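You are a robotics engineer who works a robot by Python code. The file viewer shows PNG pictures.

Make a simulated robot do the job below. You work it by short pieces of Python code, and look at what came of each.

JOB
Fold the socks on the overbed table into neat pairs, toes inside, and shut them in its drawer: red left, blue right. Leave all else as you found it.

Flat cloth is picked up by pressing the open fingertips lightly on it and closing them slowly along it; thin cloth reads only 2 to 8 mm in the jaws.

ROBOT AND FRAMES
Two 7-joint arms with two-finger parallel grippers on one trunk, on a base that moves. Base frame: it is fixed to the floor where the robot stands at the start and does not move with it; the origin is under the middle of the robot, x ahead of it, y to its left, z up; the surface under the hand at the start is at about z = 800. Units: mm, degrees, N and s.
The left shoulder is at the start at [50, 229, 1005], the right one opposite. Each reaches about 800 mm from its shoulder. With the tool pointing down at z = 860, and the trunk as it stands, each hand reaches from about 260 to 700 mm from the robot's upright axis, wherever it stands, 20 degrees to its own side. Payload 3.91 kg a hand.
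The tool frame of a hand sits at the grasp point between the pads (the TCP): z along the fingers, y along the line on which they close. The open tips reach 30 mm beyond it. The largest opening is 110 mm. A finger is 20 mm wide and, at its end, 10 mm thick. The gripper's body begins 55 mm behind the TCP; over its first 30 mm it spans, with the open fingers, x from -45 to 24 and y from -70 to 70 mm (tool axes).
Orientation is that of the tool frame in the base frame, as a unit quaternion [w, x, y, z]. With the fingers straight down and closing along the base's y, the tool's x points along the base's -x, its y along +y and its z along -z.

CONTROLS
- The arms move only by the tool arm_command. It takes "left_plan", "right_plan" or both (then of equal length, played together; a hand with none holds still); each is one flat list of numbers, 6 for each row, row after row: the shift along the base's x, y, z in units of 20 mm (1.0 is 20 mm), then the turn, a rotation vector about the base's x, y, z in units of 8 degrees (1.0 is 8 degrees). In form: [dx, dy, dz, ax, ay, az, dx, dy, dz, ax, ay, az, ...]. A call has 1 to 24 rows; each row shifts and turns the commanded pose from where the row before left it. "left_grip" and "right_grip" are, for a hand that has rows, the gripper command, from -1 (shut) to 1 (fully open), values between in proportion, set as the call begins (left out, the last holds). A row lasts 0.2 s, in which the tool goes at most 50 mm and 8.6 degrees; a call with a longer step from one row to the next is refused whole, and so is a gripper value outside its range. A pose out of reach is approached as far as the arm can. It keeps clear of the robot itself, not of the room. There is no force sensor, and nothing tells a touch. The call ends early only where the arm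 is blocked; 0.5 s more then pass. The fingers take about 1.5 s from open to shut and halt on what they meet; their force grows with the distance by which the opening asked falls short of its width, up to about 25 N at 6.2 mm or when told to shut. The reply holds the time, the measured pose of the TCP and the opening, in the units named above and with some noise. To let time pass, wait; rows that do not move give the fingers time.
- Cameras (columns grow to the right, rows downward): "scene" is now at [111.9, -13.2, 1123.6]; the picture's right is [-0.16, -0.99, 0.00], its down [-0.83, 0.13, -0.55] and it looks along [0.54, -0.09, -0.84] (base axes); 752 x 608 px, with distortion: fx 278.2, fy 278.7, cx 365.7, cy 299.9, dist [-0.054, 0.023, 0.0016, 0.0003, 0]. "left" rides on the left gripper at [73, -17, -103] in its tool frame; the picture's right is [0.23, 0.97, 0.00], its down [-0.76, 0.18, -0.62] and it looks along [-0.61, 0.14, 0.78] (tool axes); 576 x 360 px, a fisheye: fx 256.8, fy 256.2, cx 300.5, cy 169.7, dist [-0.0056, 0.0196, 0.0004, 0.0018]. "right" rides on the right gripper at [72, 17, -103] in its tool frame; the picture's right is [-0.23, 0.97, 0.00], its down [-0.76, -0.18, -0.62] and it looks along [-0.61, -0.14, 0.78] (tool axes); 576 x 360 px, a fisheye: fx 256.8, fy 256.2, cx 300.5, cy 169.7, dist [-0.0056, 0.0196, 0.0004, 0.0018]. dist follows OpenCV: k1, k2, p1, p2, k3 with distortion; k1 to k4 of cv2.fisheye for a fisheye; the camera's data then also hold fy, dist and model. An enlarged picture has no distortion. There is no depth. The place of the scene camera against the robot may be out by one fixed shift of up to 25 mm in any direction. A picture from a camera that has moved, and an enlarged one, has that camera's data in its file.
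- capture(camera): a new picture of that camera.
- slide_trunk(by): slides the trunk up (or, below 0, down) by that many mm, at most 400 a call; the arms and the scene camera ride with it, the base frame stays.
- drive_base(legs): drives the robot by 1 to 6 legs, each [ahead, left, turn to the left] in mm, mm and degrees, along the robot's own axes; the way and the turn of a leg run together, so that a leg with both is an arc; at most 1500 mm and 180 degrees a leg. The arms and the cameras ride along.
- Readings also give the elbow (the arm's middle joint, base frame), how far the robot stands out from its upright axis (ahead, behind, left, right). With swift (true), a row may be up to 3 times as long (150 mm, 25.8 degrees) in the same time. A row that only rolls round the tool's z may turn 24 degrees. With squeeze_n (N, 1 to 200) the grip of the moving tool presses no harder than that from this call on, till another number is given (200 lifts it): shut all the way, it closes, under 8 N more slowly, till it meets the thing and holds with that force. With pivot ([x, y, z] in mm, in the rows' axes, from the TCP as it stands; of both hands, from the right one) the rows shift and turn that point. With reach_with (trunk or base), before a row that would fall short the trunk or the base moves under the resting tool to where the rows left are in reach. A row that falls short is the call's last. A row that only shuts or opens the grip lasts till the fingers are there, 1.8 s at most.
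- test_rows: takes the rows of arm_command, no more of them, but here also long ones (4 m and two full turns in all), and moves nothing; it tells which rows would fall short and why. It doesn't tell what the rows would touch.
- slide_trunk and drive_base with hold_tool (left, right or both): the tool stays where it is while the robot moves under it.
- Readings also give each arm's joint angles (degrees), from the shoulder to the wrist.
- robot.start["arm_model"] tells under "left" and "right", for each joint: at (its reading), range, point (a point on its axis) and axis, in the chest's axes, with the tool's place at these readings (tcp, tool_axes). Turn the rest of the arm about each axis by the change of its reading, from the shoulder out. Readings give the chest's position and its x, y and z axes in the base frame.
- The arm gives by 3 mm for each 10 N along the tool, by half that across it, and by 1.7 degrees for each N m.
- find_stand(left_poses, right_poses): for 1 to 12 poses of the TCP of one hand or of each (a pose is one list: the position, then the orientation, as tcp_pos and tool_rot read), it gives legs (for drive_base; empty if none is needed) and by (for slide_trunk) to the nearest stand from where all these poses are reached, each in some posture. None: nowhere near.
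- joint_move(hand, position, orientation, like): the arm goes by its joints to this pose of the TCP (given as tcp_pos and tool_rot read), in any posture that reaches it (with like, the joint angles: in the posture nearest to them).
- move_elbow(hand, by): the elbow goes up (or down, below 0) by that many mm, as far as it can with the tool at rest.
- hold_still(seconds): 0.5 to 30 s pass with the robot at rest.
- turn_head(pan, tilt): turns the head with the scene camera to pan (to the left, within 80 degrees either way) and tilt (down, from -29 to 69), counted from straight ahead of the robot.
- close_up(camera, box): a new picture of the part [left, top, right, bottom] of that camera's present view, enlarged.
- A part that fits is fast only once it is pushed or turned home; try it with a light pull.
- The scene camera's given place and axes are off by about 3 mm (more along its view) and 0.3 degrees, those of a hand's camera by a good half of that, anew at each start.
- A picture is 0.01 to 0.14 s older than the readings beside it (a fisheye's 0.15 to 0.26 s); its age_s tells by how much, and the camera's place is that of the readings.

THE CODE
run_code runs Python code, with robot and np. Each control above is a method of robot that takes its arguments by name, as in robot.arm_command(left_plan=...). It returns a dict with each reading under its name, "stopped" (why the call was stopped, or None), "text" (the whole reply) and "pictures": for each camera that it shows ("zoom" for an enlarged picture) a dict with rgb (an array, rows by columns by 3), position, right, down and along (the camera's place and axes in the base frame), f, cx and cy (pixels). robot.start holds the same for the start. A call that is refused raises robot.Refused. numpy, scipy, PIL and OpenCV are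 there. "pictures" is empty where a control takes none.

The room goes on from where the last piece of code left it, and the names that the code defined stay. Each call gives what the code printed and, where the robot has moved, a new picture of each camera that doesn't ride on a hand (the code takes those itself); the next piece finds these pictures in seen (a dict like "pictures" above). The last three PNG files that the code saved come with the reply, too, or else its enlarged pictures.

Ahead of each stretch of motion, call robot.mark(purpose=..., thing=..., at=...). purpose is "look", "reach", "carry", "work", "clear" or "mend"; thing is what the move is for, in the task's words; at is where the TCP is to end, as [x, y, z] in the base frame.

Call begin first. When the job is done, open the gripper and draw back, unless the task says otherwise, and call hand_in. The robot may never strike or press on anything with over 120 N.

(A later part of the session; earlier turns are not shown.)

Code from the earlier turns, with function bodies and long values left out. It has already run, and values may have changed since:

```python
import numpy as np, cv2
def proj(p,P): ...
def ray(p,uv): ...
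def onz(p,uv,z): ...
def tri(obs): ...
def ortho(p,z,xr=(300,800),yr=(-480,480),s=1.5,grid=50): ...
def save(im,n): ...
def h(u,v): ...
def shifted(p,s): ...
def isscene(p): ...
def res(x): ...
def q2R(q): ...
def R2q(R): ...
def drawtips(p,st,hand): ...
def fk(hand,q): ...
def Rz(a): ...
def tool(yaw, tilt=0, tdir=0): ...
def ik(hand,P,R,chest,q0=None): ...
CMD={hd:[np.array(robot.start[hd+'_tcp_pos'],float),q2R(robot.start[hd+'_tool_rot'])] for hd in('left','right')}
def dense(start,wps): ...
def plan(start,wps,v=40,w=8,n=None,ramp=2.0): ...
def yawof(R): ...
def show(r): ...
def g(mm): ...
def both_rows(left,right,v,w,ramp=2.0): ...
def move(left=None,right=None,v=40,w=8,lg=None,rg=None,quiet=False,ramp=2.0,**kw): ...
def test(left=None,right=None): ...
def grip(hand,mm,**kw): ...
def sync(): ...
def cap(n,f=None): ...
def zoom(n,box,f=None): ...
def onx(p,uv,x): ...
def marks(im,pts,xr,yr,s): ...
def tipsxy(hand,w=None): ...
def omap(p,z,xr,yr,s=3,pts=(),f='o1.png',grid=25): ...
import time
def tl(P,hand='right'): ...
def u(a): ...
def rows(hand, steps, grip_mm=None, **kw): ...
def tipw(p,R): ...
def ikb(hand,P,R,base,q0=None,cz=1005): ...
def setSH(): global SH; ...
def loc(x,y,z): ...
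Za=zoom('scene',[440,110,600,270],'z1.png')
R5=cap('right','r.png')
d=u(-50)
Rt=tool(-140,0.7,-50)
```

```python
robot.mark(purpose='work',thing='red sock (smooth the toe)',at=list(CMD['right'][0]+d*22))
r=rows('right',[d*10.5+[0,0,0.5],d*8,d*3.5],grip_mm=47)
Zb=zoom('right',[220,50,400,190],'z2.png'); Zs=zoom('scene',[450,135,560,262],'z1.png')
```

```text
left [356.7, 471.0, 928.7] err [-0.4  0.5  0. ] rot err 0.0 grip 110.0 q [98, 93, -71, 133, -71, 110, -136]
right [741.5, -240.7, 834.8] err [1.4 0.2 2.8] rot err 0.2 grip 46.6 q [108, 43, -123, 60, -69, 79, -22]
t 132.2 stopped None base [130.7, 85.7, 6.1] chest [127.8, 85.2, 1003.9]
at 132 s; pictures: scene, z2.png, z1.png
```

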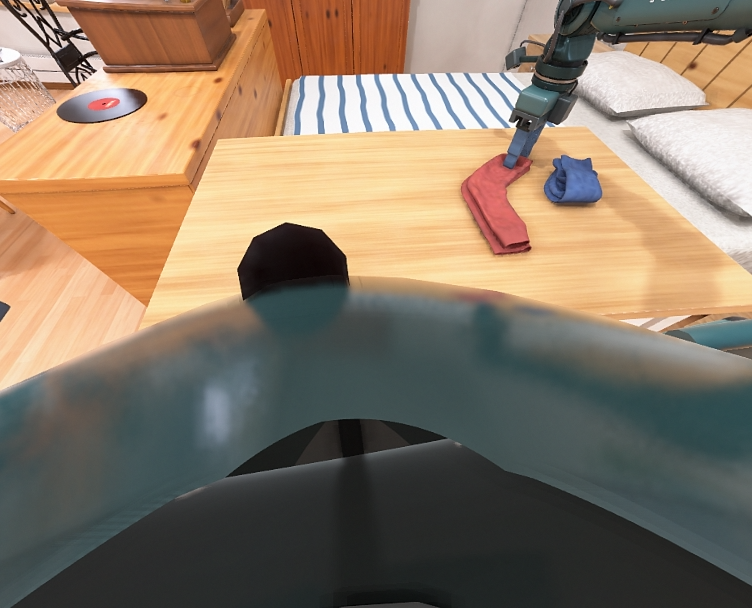

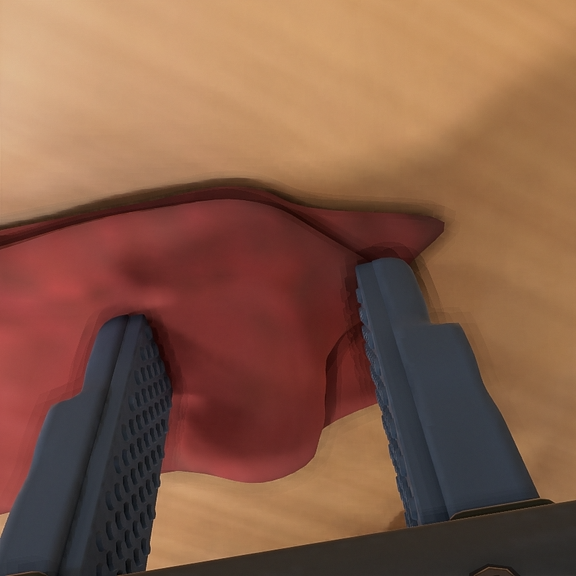

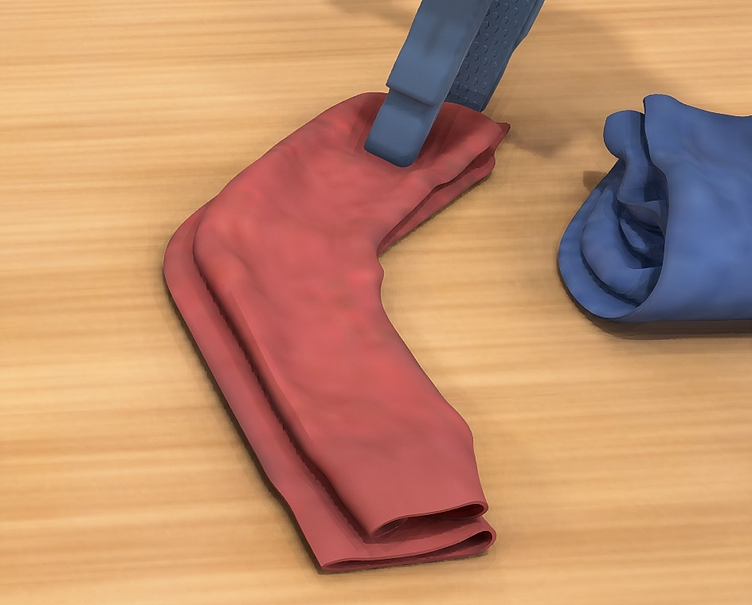

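```python
pc=CMD['right'][0].copy()
tip=pc+d*10+CMD['right'][1]@np.array([-1,0,0])
Rg=tool(-140,7,130)
P=tip-Rg@np.array([0,0,30.]); P[2]=830.5
robot.mark(purpose='reach',thing='red socks (toes)',at=list(P))
r=move(right=[((pc[0],pc[1],846),tool(-140))],v=14,quiet=True,ramp=1)
r=move(right=[((P[0],P[1],848),Rg),((P[0],P[1],841),Rg),(P,Rg)],v=10,rg=42)
Zb=zoom('right',[220,50,400,190],'z1.png')
```

```text
left [356.6, 471.3, 929.1] err [-0.5  0.8  0.4] rot err 0.2 grip 110.0 q [98, 93, -71, 133, -71, 110, -136]
right [749.0, -249.4, 834.6] err [0.8 2.6 4.1] rot err 0.3 grip 42.3 q [103, 40, -119, 46, -62, 86, -32]
t 134.2 stopped None base [130.7, 85.7, 6.1] chest [127.9, 85.1, 1004.2]
at 134 s; pictures: scene, z1.png
```

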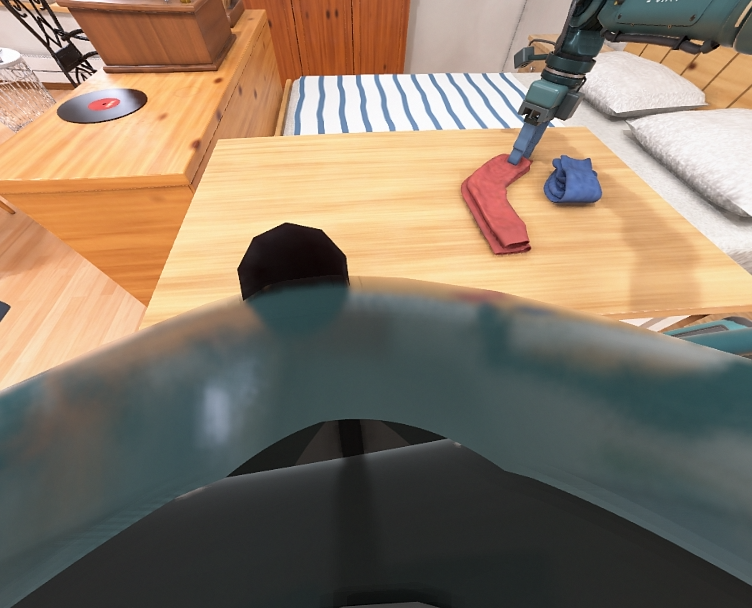

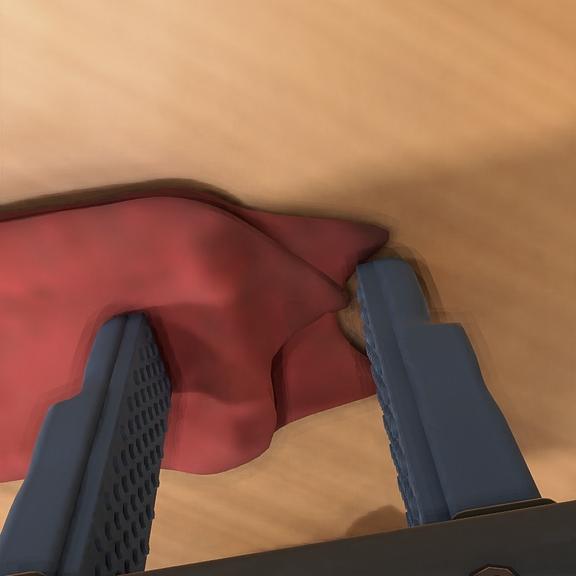

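```python
yin=-Rg[:,1]*np.sign(Rg[:,1]@d)
r=rows('right',[yin*1.6]*11,grip_mm=0,squeeze_n=7)
zoom('right',[220,50,400,190],'z2.png'); Zs=zoom('scene',[450,135,560,262],'z3.png')
omap(Zs,808,(470,790),(-300,-80),3);
```

```text
left [356.9, 471.2, 929.0] err [-0.2  0.7  0.3] rot err 0.0 grip 110.0 q [98, 93, -71, 133, -71, 110, -136]
right [738.8, -237.8, 834.3] err [1.9 0.8 1.7] rot err 0.3 grip 5.3 q [106, 41, -122, 53, -61, 84, -28]
t 137.0 stopped None base [130.7, 85.7, 6.1] chest [128.7, 85.0, 1005.8]
at 137 s; pictures: scene, z2.png, z3.png, o1.png
```

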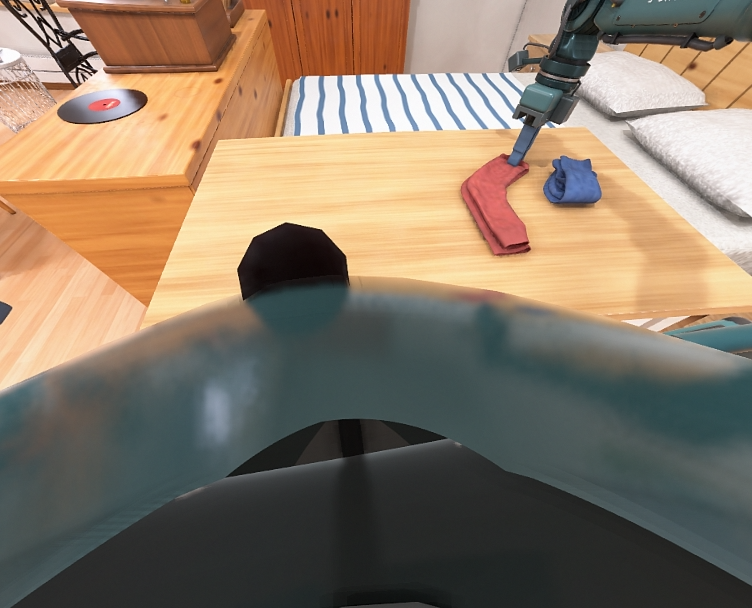

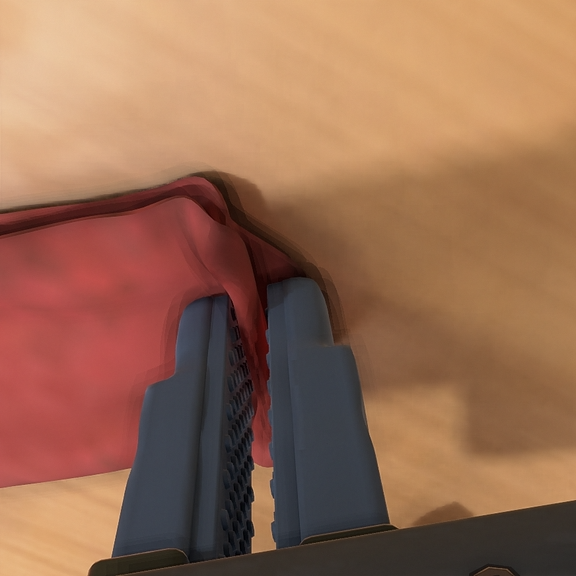

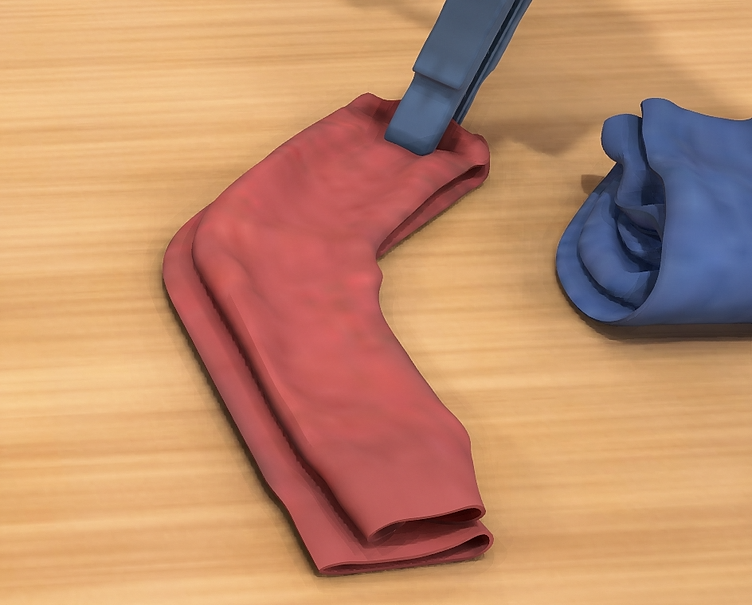

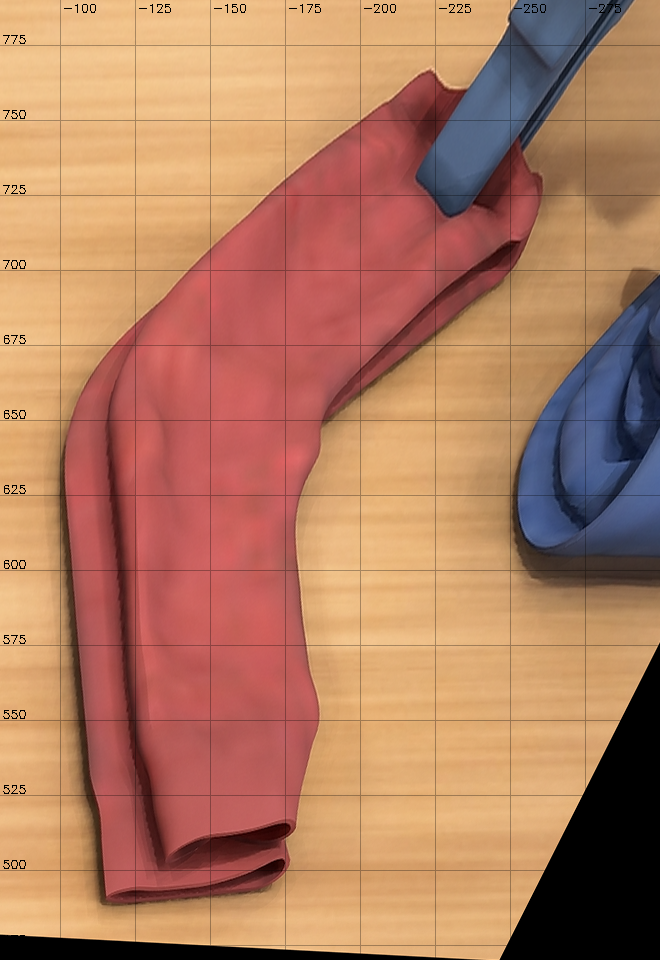

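```python
ts=CMD['right'][0]+Rg@np.array([0,0,30.]); ts[2]=0
def mp(x,y,z): return ts+Rz(-6)@np.array([x-725,y+380.5,z])
Re=tool(-122,15,-32)
robot.mark(purpose='work',thing='red socks (fold the toes in)',at=list(mp(640,-315,853)))
r=move(right=[tipw(mp(720,-374,830),tool(-140,3,130)),tipw(mp(696,-349,857),tool(-133,5,-41)),tipw(mp(673,-331,855),tool(-127,10,-36)),tipw(mp(655,-321,840),Re),tipw(mp(649,-318,824),Re)],v=14,w=4,rg=0,squeeze_n=20)
zoom('right',[200,40,400,200],'z2.png'); Zs=zoom('scene',[440,115,570,262],'z3.png')
```

```text
left [357.5, 471.7, 929.6] err [0.4 1.2 0.9] rot err 0.0 grip 110.0 q [98, 93, -70, 133, -71, 110, -136]
right [660.0, -160.2, 851.0] err [ 1.1  1.4 -2. ] rot err 0.6 grip 4.2 q [120, 51, -124, 101, -88, 75, -5]
t 139.9 stopped None base [130.7, 85.7, 6.1] chest [129.0, 84.3, 1004.2]
at 140 s; pictures: scene, z2.png, z3.png
```

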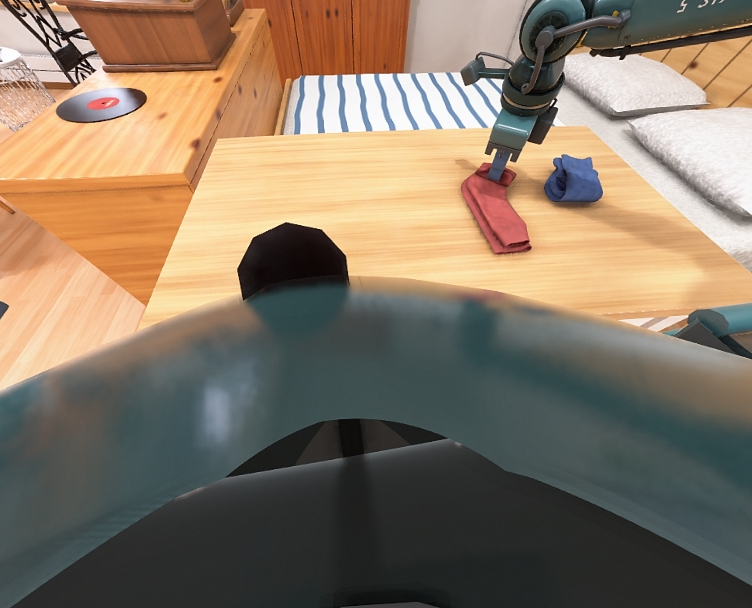

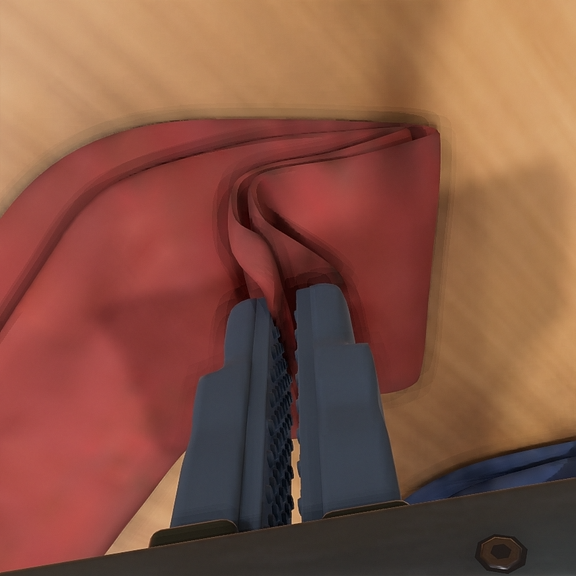

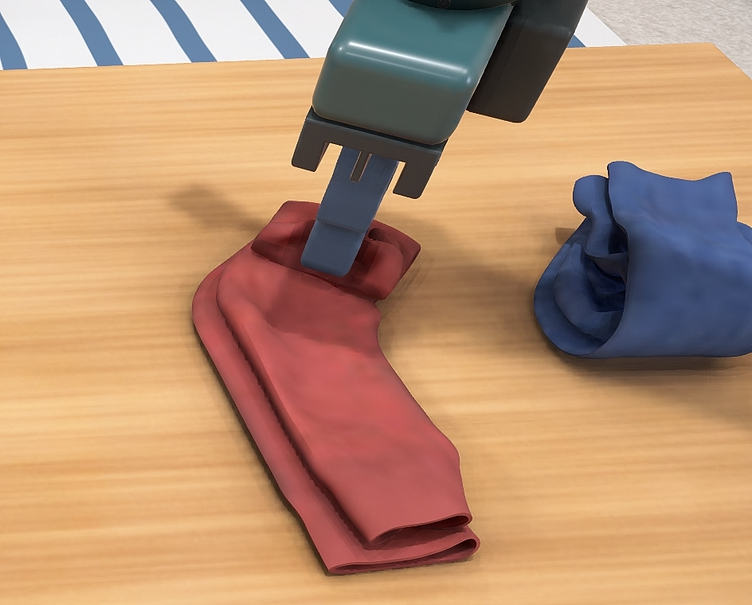

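```python
Rv=tool(-122,4,-32); e=u(148)
p=mp(649,-318,0)
robot.mark(purpose='work',thing='red socks (smooth the toes down)',at=list(p+e*66+[0,0,875]))
r=move(right=[tipw(p+e*10+[0,0,820],tool(-122,8,-32)),tipw(p+e*30+[0,0,819],Rv),tipw(p+e*52+[0,0,820],Rv),tipw(p+e*66+[0,0,843],Rv)],v=10,w=4,rg=24,quiet=True)
d=u(185.6); Rg=tool(-84.4,6,5.6); tipc=np.array([497.5,-147,0])-d*18
robot.mark(purpose='reach',thing='red socks (cuffs)',at=[tipc[0]-3,tipc[1],831])
r=move(right=[tipw((560,-138,848),tool(-103,5,-10)),tipw((tipc[0],tipc[1],830),Rg)],v=25,w=7,rg=47)
zoom('right',[200,40,440,200],'z2.png'); Zs=zoom('scene',[440,115,600,280],'z3.png')
omap(cap('right'),806,(460,740),(-260,-70),3,tipsxy('right'));
```

```text
left [357.4, 471.9, 929.5] err [0.3 1.4 0.8] rot err 0.0 grip 110.0 q [98, 93, -71, 133, -71, 110, -136]
right [514.6, -143.4, 858.3] err [ 2.3  2.1 -1.5] rot err 0.4 grip 47.5 q [127, 68, -122, 130, -83, 81, -32]
t 144.1 stopped None base [130.7, 85.7, 6.1] chest [129.1, 84.4, 1004.7]
at 144 s; pictures: scene, z2.png, z3.png, o1.png
```

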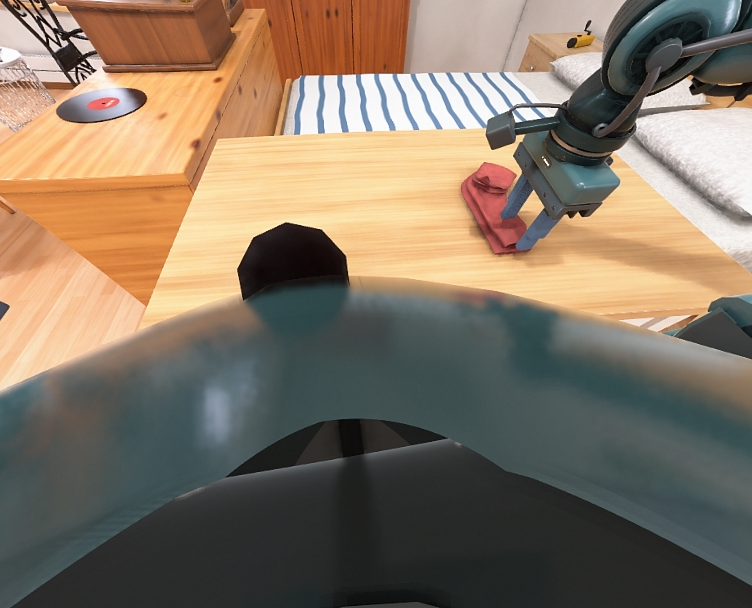

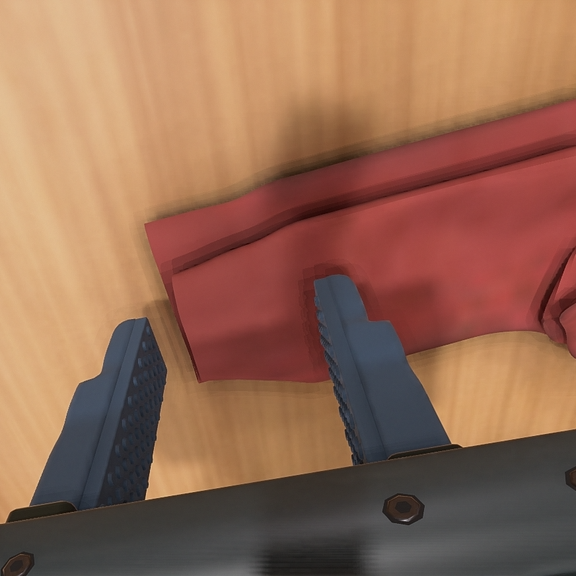

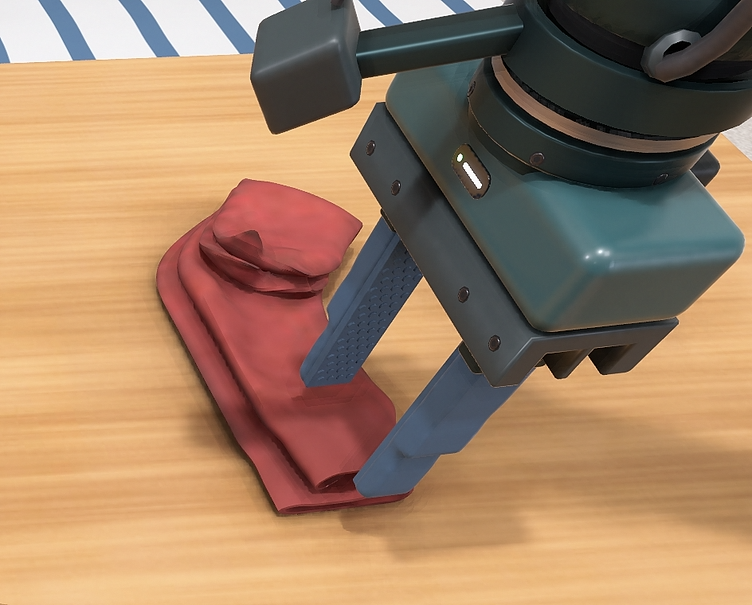

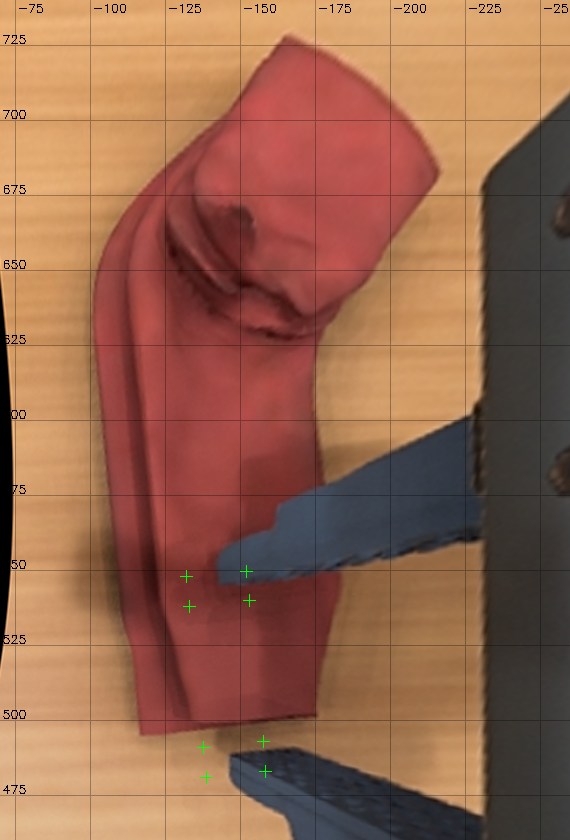

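```python
P=CMD['right'][0]+np.array([-1,-4,0]); P[2]=831
robot.mark(purpose='reach',thing='red socks (cuffs)',at=list(P))
r=move(right=[((P[0],P[1],843),Rg),(P,Rg)],v=10)
zoom('right',[200,40,440,200],'z1.png')
yin=-Rg[:,1]*np.sign(Rg[:,1]@d)
r=rows('right',[yin*1.6*np.array([1,1,0.5])]*12,grip_mm=0,squeeze_n=7)
zoom('right',[220,50,400,190],'z2.png'); Zs=zoom('scene',[440,135,590,275],'z3.png')
```

```text
left [357.3, 471.8, 929.6] err [0.2 1.3 0.9] rot err 0.0 grip 110.0 q [98, 93, -71, 133, -71, 110, -136]
right [511.4, -148.7, 832.6] err [0.1 0.8 1.6] rot err 0.4 grip 47.5 q [123, 69, -123, 130, -88, 79, -31]
t 145.3 stopped None base [130.7, 85.7, 6.1] chest [129.3, 85.2, 1004.0]
left [357.3, 472.0, 929.5] err [0.2 1.5 0.8] rot err 0.0 grip 110.0 q [98, 93, -71, 133, -71, 110, -136]
right [532.8, -145.2, 832.1] err [2.5 2.5 0.1] rot err 0.3 grip 12.3 q [122, 66, -122, 126, -87, 77, -33]
t 148.2 stopped None base [130.7, 85.7, 6.1] chest [129.4, 85.3, 1003.9]
at 148 s; pictures: scene, z1.png, z2.png, z3.png
```

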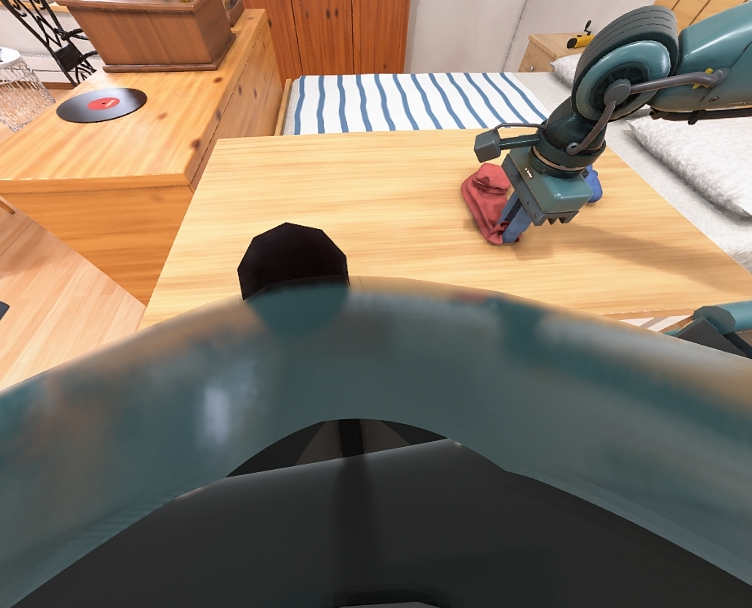

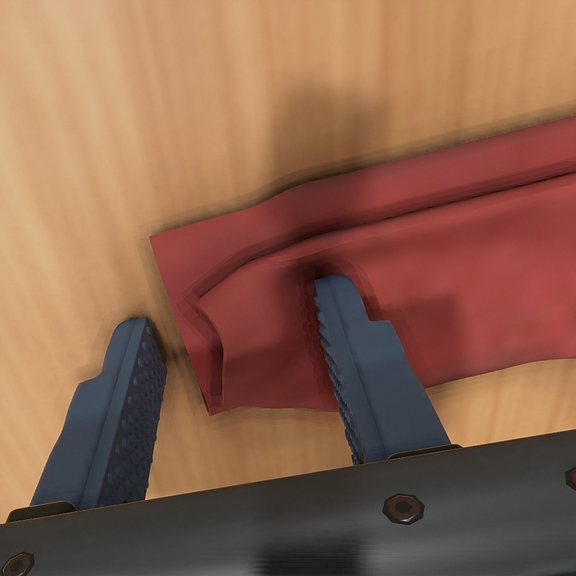

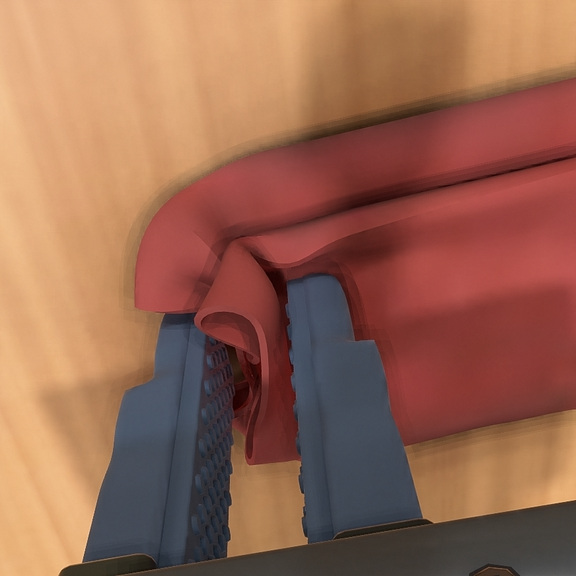

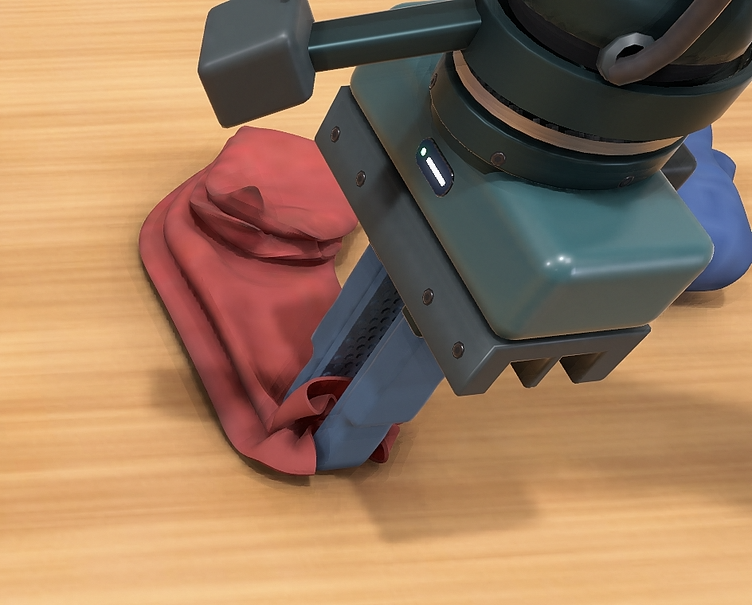

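```python
robot.mark(purpose='work',thing='red socks (fold the cuffs over the toes)',at=[597,-143,903])
grip('right',0,squeeze_n=20)
r=move(right=[tipw((541,-147,834),tool(-84,4,6)),tipw((565,-143,862),tool(-90)),tipw((595,-143,873),tool(-100,5,165))],v=14,w=4)
zoom('right',[200,40,400,200],'z2.png'); Zs=zoom('scene',[440,115,590,262],'z3.png')
```

```text
right grip 6.7 [532.3, -145.3, 832.2] t 148.8 None
left [357.4, 471.8, 929.6] err [0.3 1.3 0.9] rot err 0.0 grip 110.0 q [98, 93, -71, 133, -71, 110, -136]
right [599.2, -140.9, 903.5] err [1.7 2.8 0.6] rot err 0.4 grip 6.1 q [123, 53, -118, 100, -67, 89, -32]
t 151.4 stopped None base [130.7, 85.7, 6.1] chest [129.1, 85.0, 1004.7]
at 151 s; pictures: scene, z2.png, z3.png
```

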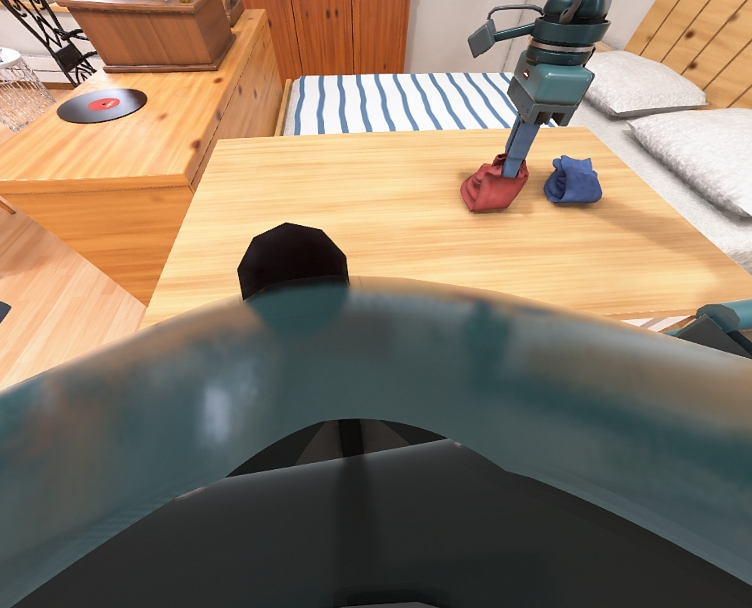

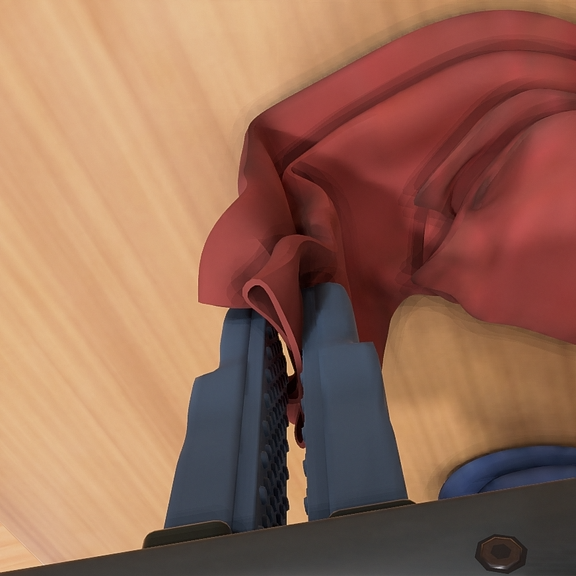

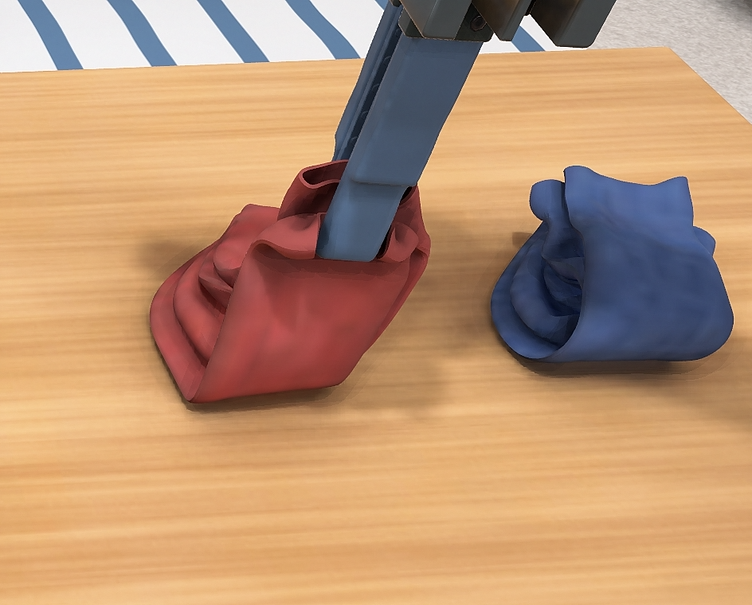

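```python
Re=tool(-109,12,161); e=u(-19); p=np.array([653,-155,0.])
robot.mark(purpose='work',thing='red socks (fold the cuffs over the toes)',at=[659,-157,863])
r=move(right=[tipw((625,-147,866),tool(-106,9,162)),tipw((647,-153,850),Re),tipw(p+[0,0,834],Re)],v=12,w=4)
zoom('right',[180,40,400,200],'z2.png'); Zs=zoom('scene',[440,115,570,230],'z3.png')
omap(cap('right'),818,(560,760),(-240,-70),4);
```

```text
left [357.5, 471.8, 929.6] err [0.4 1.3 0.9] rot err 0.0 grip 110.0 q [98, 93, -71, 133, -71, 110, -136]
right [661.6, -155.8, 863.1] err [ 2.7  1.2 -0.2] rot err 0.3 grip 6.0 q [113, 45, -120, 78, -62, 89, -38]
t 153.6 stopped None base [130.7, 85.7, 6.1] chest [129.2, 84.9, 1004.2]
at 154 s; pictures: scene, z2.png, z3.png, o1.png
```

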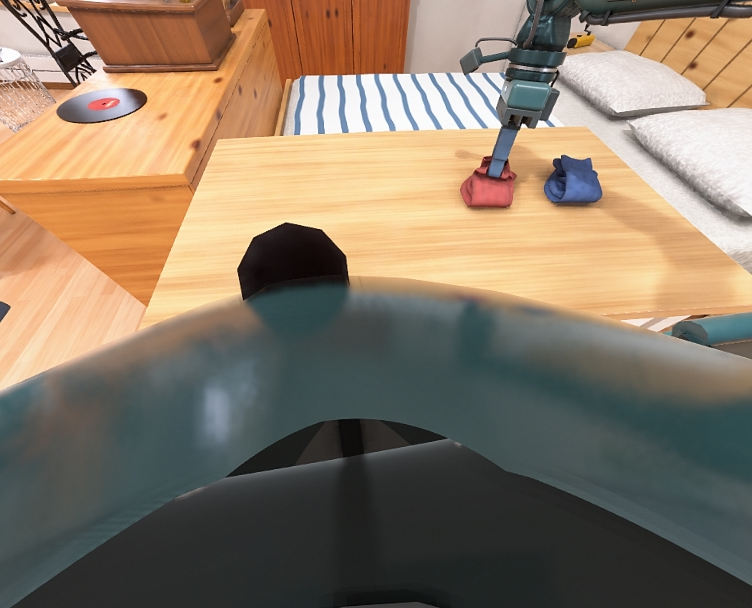

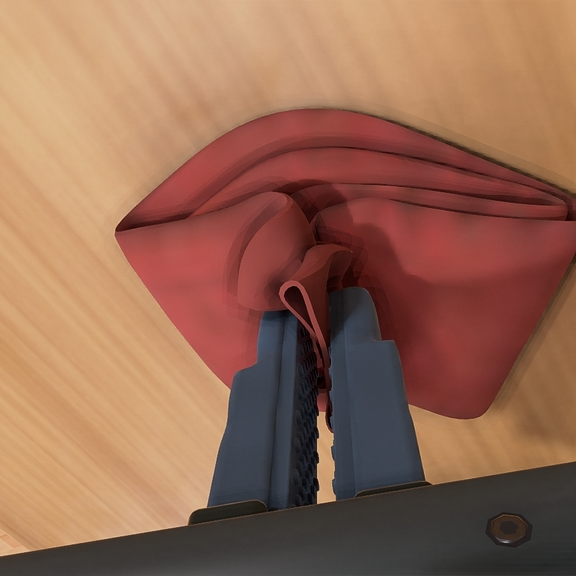

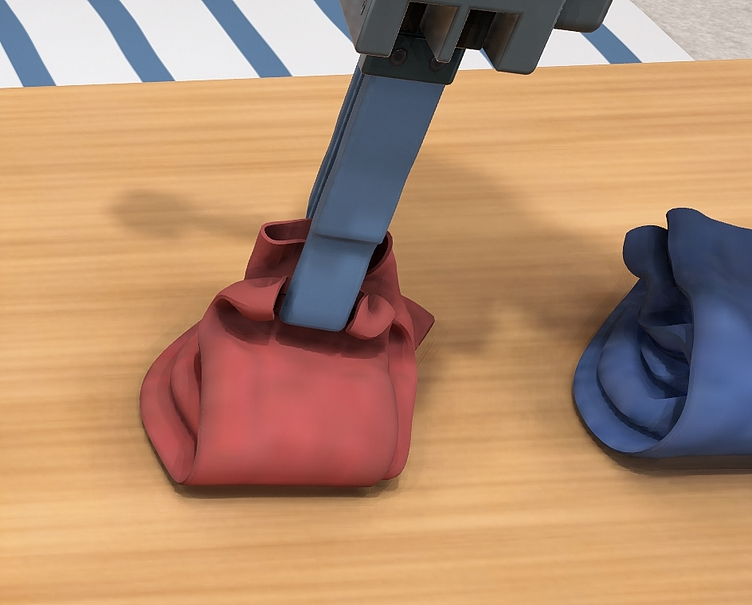

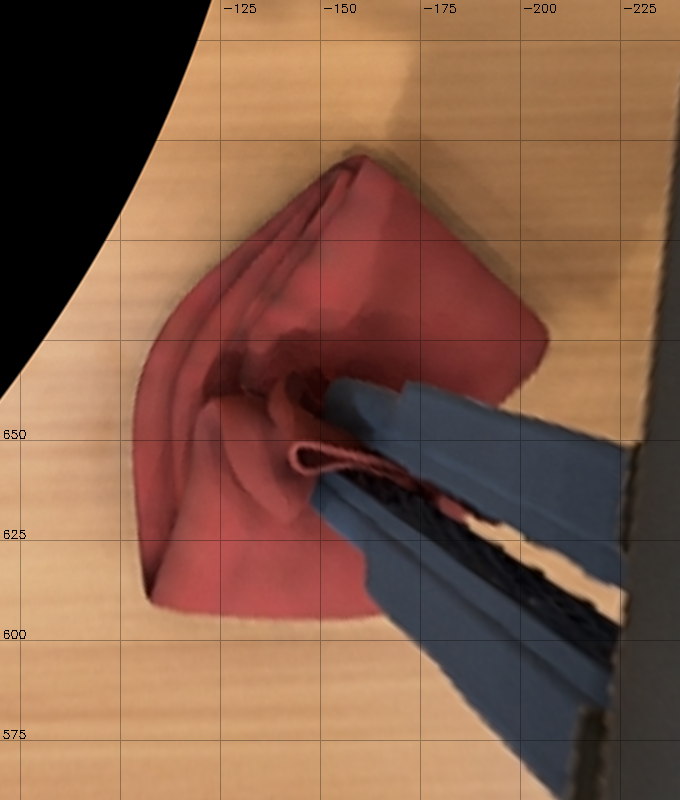

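```python
Rv=tool(-109,4,161)
robot.mark(purpose='work',thing='red socks (smooth the cuffs down)',at=list(p+e*68+[0,0,895]))
r=move(right=[tipw(p+e*9+[0,0,829],tool(-109,8,161)),tipw(p+e*30+[0,0,827],Rv),tipw(p+e*54+[0,0,827],Rv),tipw(p+e*68+[0,0,865],Rv)],v=10,w=4,rg=24)
Zb=zoom('right',[140,40,400,220],'z2.png'); Zs=zoom('scene',[440,115,620,230],'z3.png')
omap(cap('right'),815,(560,760),(-400,-70),3.5);
```

```text
left [357.5, 471.7, 929.5] err [0.4 1.2 0.8] rot err 0.0 grip 110.0 q [98, 93, -71, 133, -71, 110, -136]
right [720.1, -178.0, 894.4] err [ 0.8 -0.2 -0.5] rot err 0.2 grip 24.0 q [114, 39, -119, 64, -65, 89, -46]
t 156.4 stopped None base [130.7, 85.7, 6.1] chest [129.2, 84.9, 1004.9]
at 156 s; pictures: scene, z2.png, z3.png, o1.png
```

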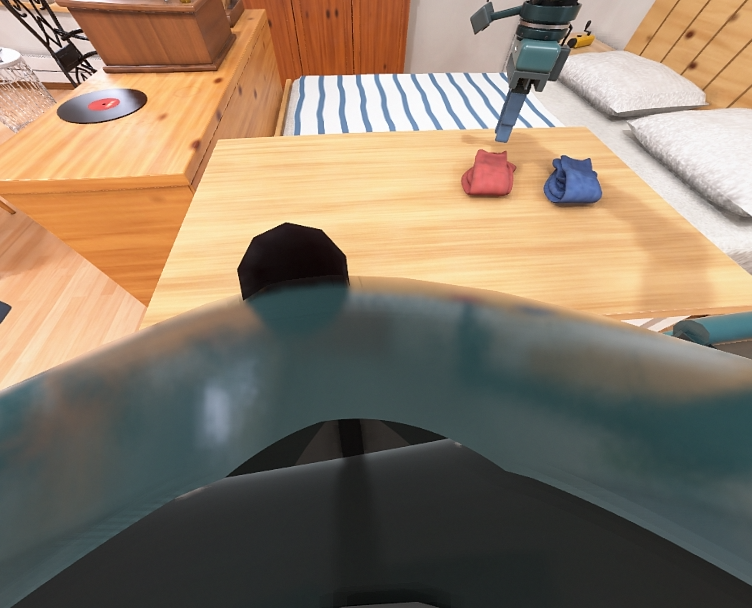

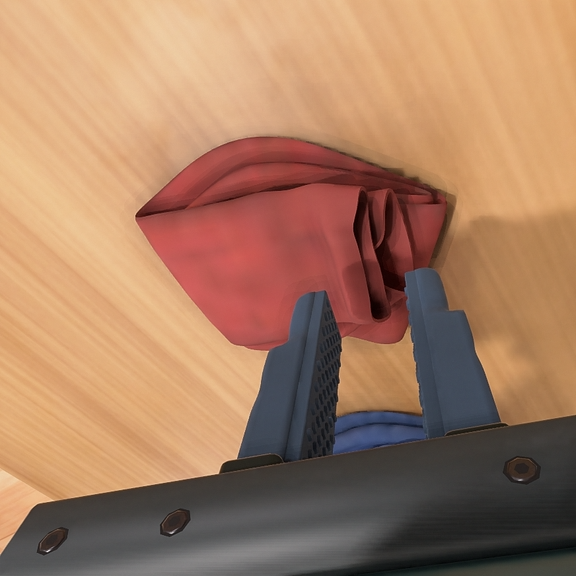

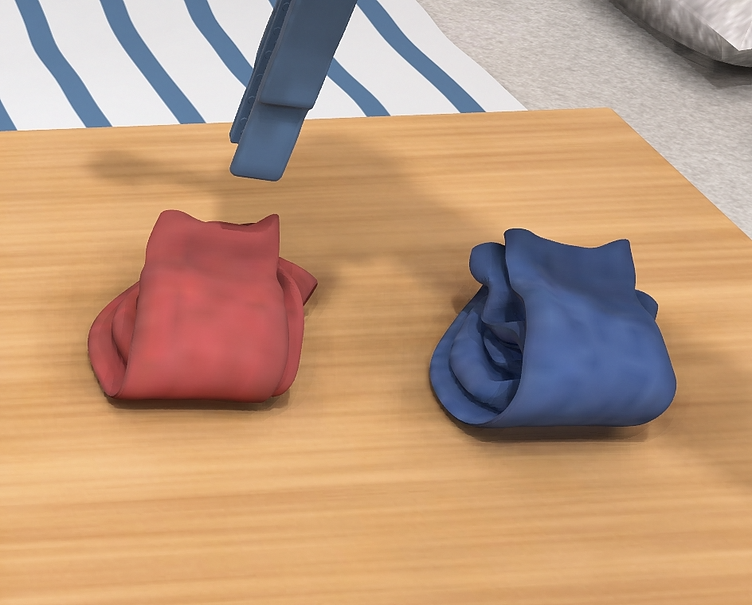

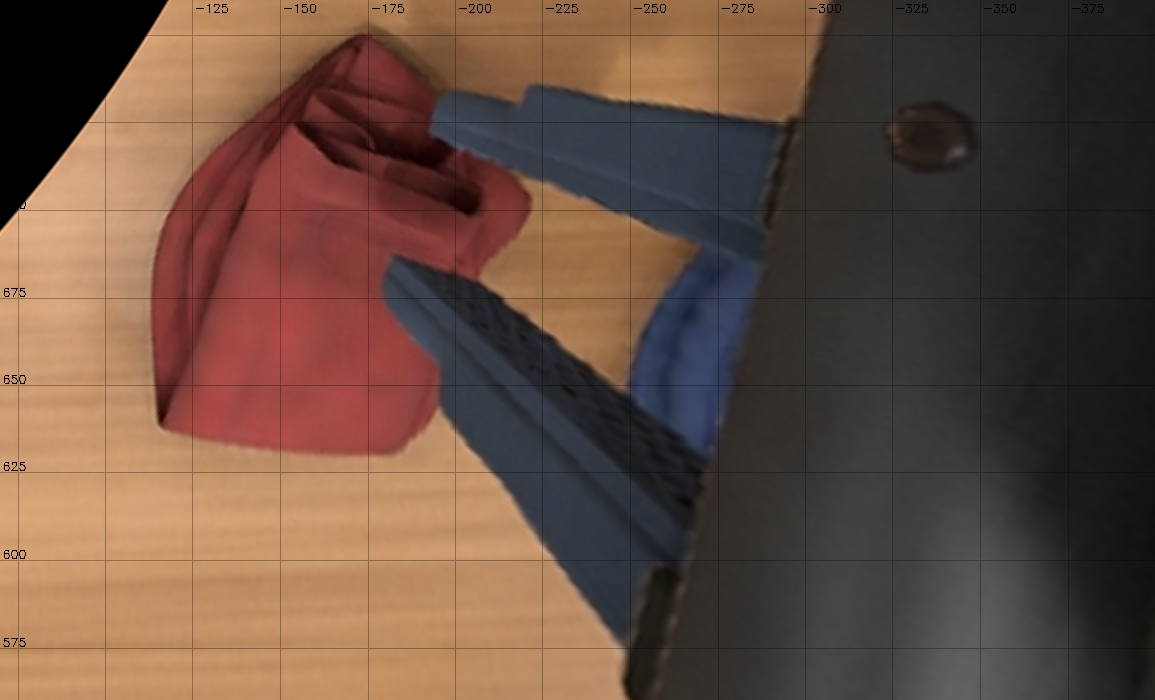

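```python
wr=[((700,-168,897),tool(-65)),((683,-161,885),tool(-22))]
test(right=wr)
robot.mark(purpose='reach',thing='red pair',at=[683,-161,831])
r=move(right=wr,v=25,w=8,rg=104)
Zb=zoom('right',[180,30,440,220],'z2.png'); Zs=zoom('scene',[440,115,620,230],'z3.png')
omap(cap('right'),812,(580,780),(-370,-70),3.5,tipsxy('right'));
```

```text
every row is in reach
left [357.4, 471.8, 929.6] err [0.3 1.3 0.9] rot err 0.0 grip 110.0 q [98, 93, -71, 133, -71, 110, -136]
right [684.9, -158.6, 885.0] err [1.9 2.4 0. ] rot err 0.3 grip 103.4 q [113, 47, -112, 82, -74, 87, -120]
t 159.4 stopped None base [130.7, 85.7, 6.1] chest [129.8, 85.6, 1005.1]
at 159 s; pictures: scene, z2.png, z3.png, o1.png
```

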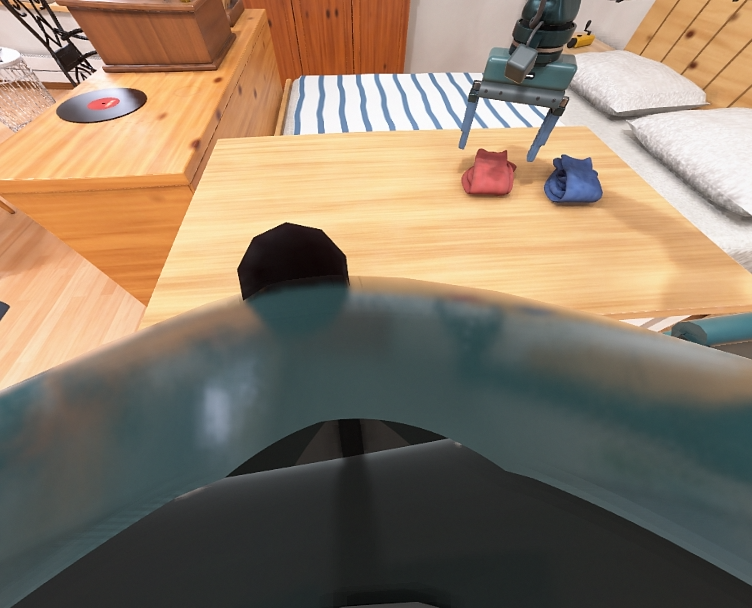

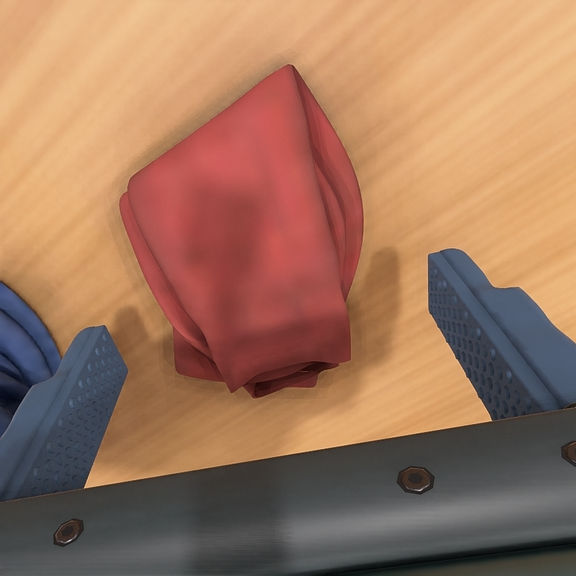

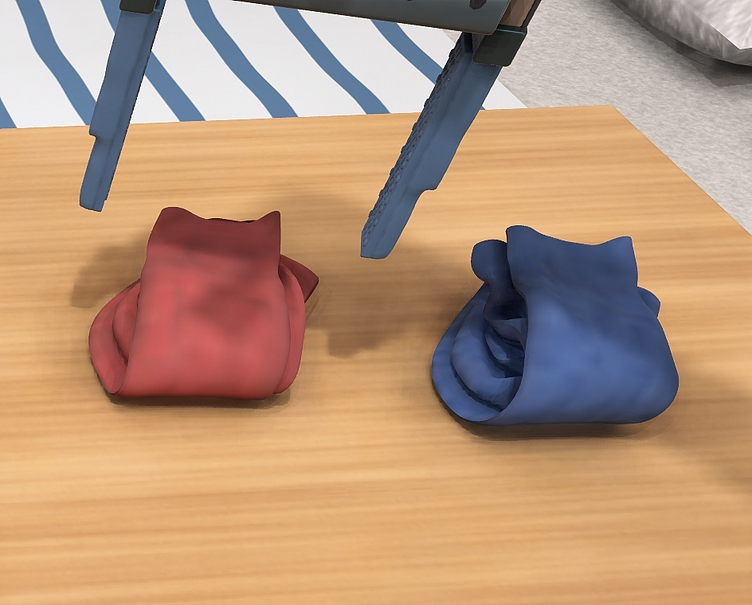

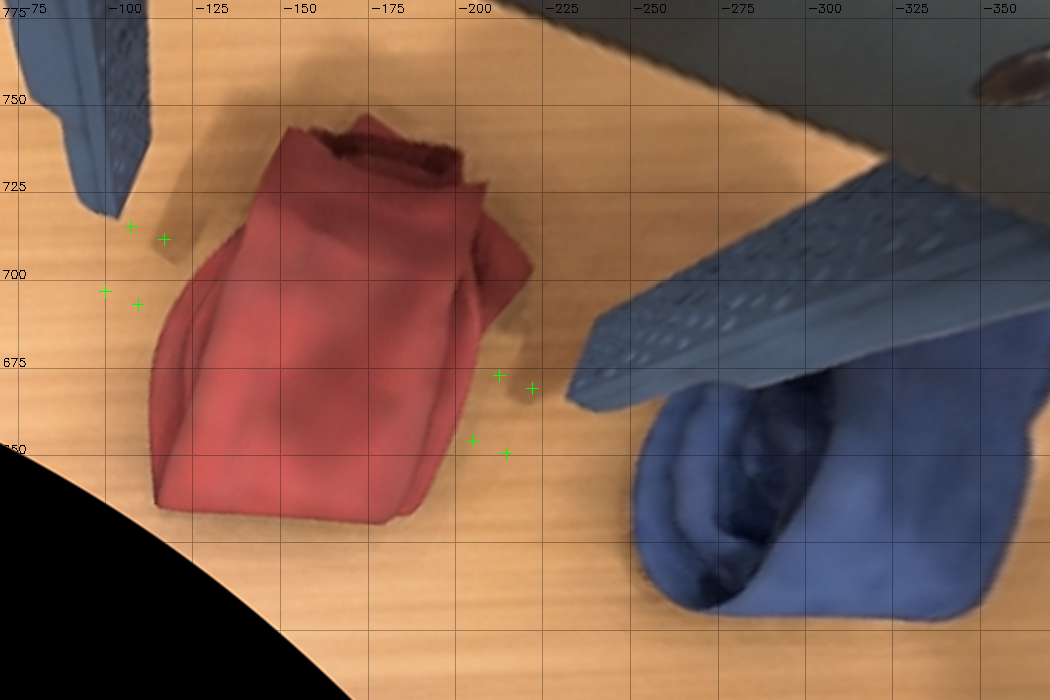

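```python
r=move(right=[((681,-164,860),tool(-21)),((681,-164,830),tool(-21))],v=14)
grip('right',50)
Zb=zoom('right',[180,30,440,220],'z2.png'); Zs=zoom('scene',[440,115,620,230],'z3.png')
```

```text
left [357.3, 471.8, 929.6] err [0.2 1.3 0.9] rot err 0.0 grip 110.0 q [98, 93, -71, 133, -71, 110, -136]
right [683.4, -161.6, 829.4] err [ 2.4  2.4 -0.6] rot err 0.4 grip 103.4 q [108, 48, -115, 84, -77, 80, -121]
t 161.1 stopped None base [130.7, 85.7, 6.1] chest [129.6, 86.8, 1004.8]
right grip 47.9 [682.8, -162.7, 829.6] t 162.9 None
at 163 s; pictures: scene, z2.png, z3.png
```

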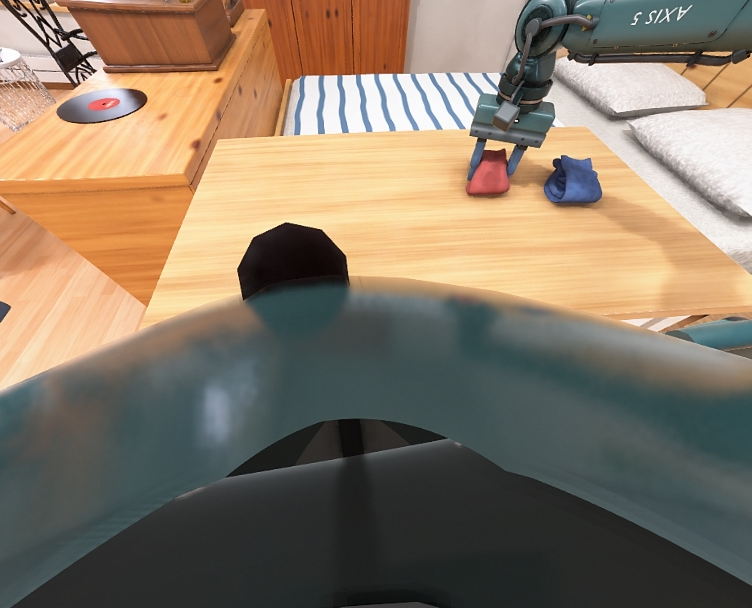

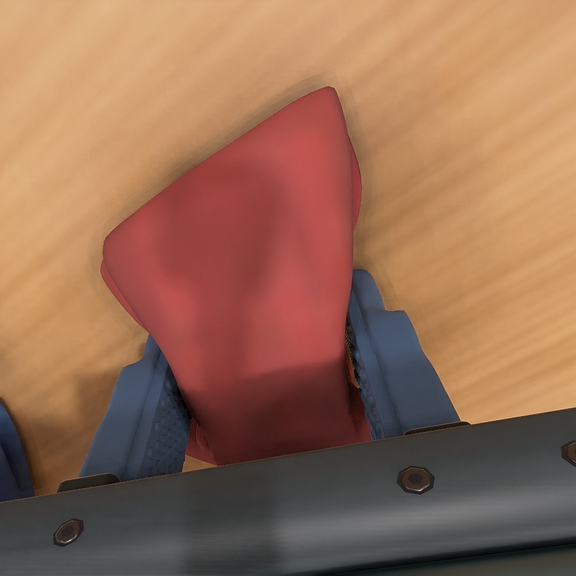

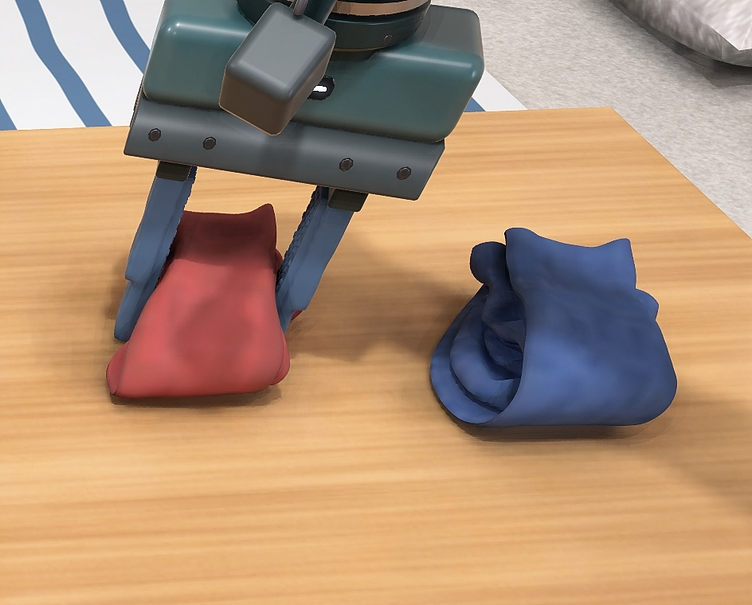

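```python
grip('right',38)
robot.mark(purpose='carry',thing='red pair',at=[675,-162,875])
r=move(right=[((680,-164,850),tool(-21)),((675,-162,875),tool(-21))],v=12)
time.sleep(0.5)
Zb=zoom('right',[180,30,440,220],'z2.png'); Zs=zoom('scene',[440,85,620,230],'z3.png')
```

```text
right grip 37.4 [682.8, -162.7, 829.7] t 163.7 None
left [357.4, 471.8, 929.6] err [0.3 1.3 0.9] rot err 0.0 grip 110.0 q [98, 93, -71, 133, -71, 110, -136]
right [675.7, -161.0, 875.2] err [0.7 1.  0.2] rot err 0.1 grip 37.0 q [112, 48, -113, 85, -75, 86, -120]
t 165.3 stopped None base [130.7, 85.7, 6.1] chest [129.7, 86.8, 1004.8]
at 165 s; pictures: scene, z2.png, z3.png
```

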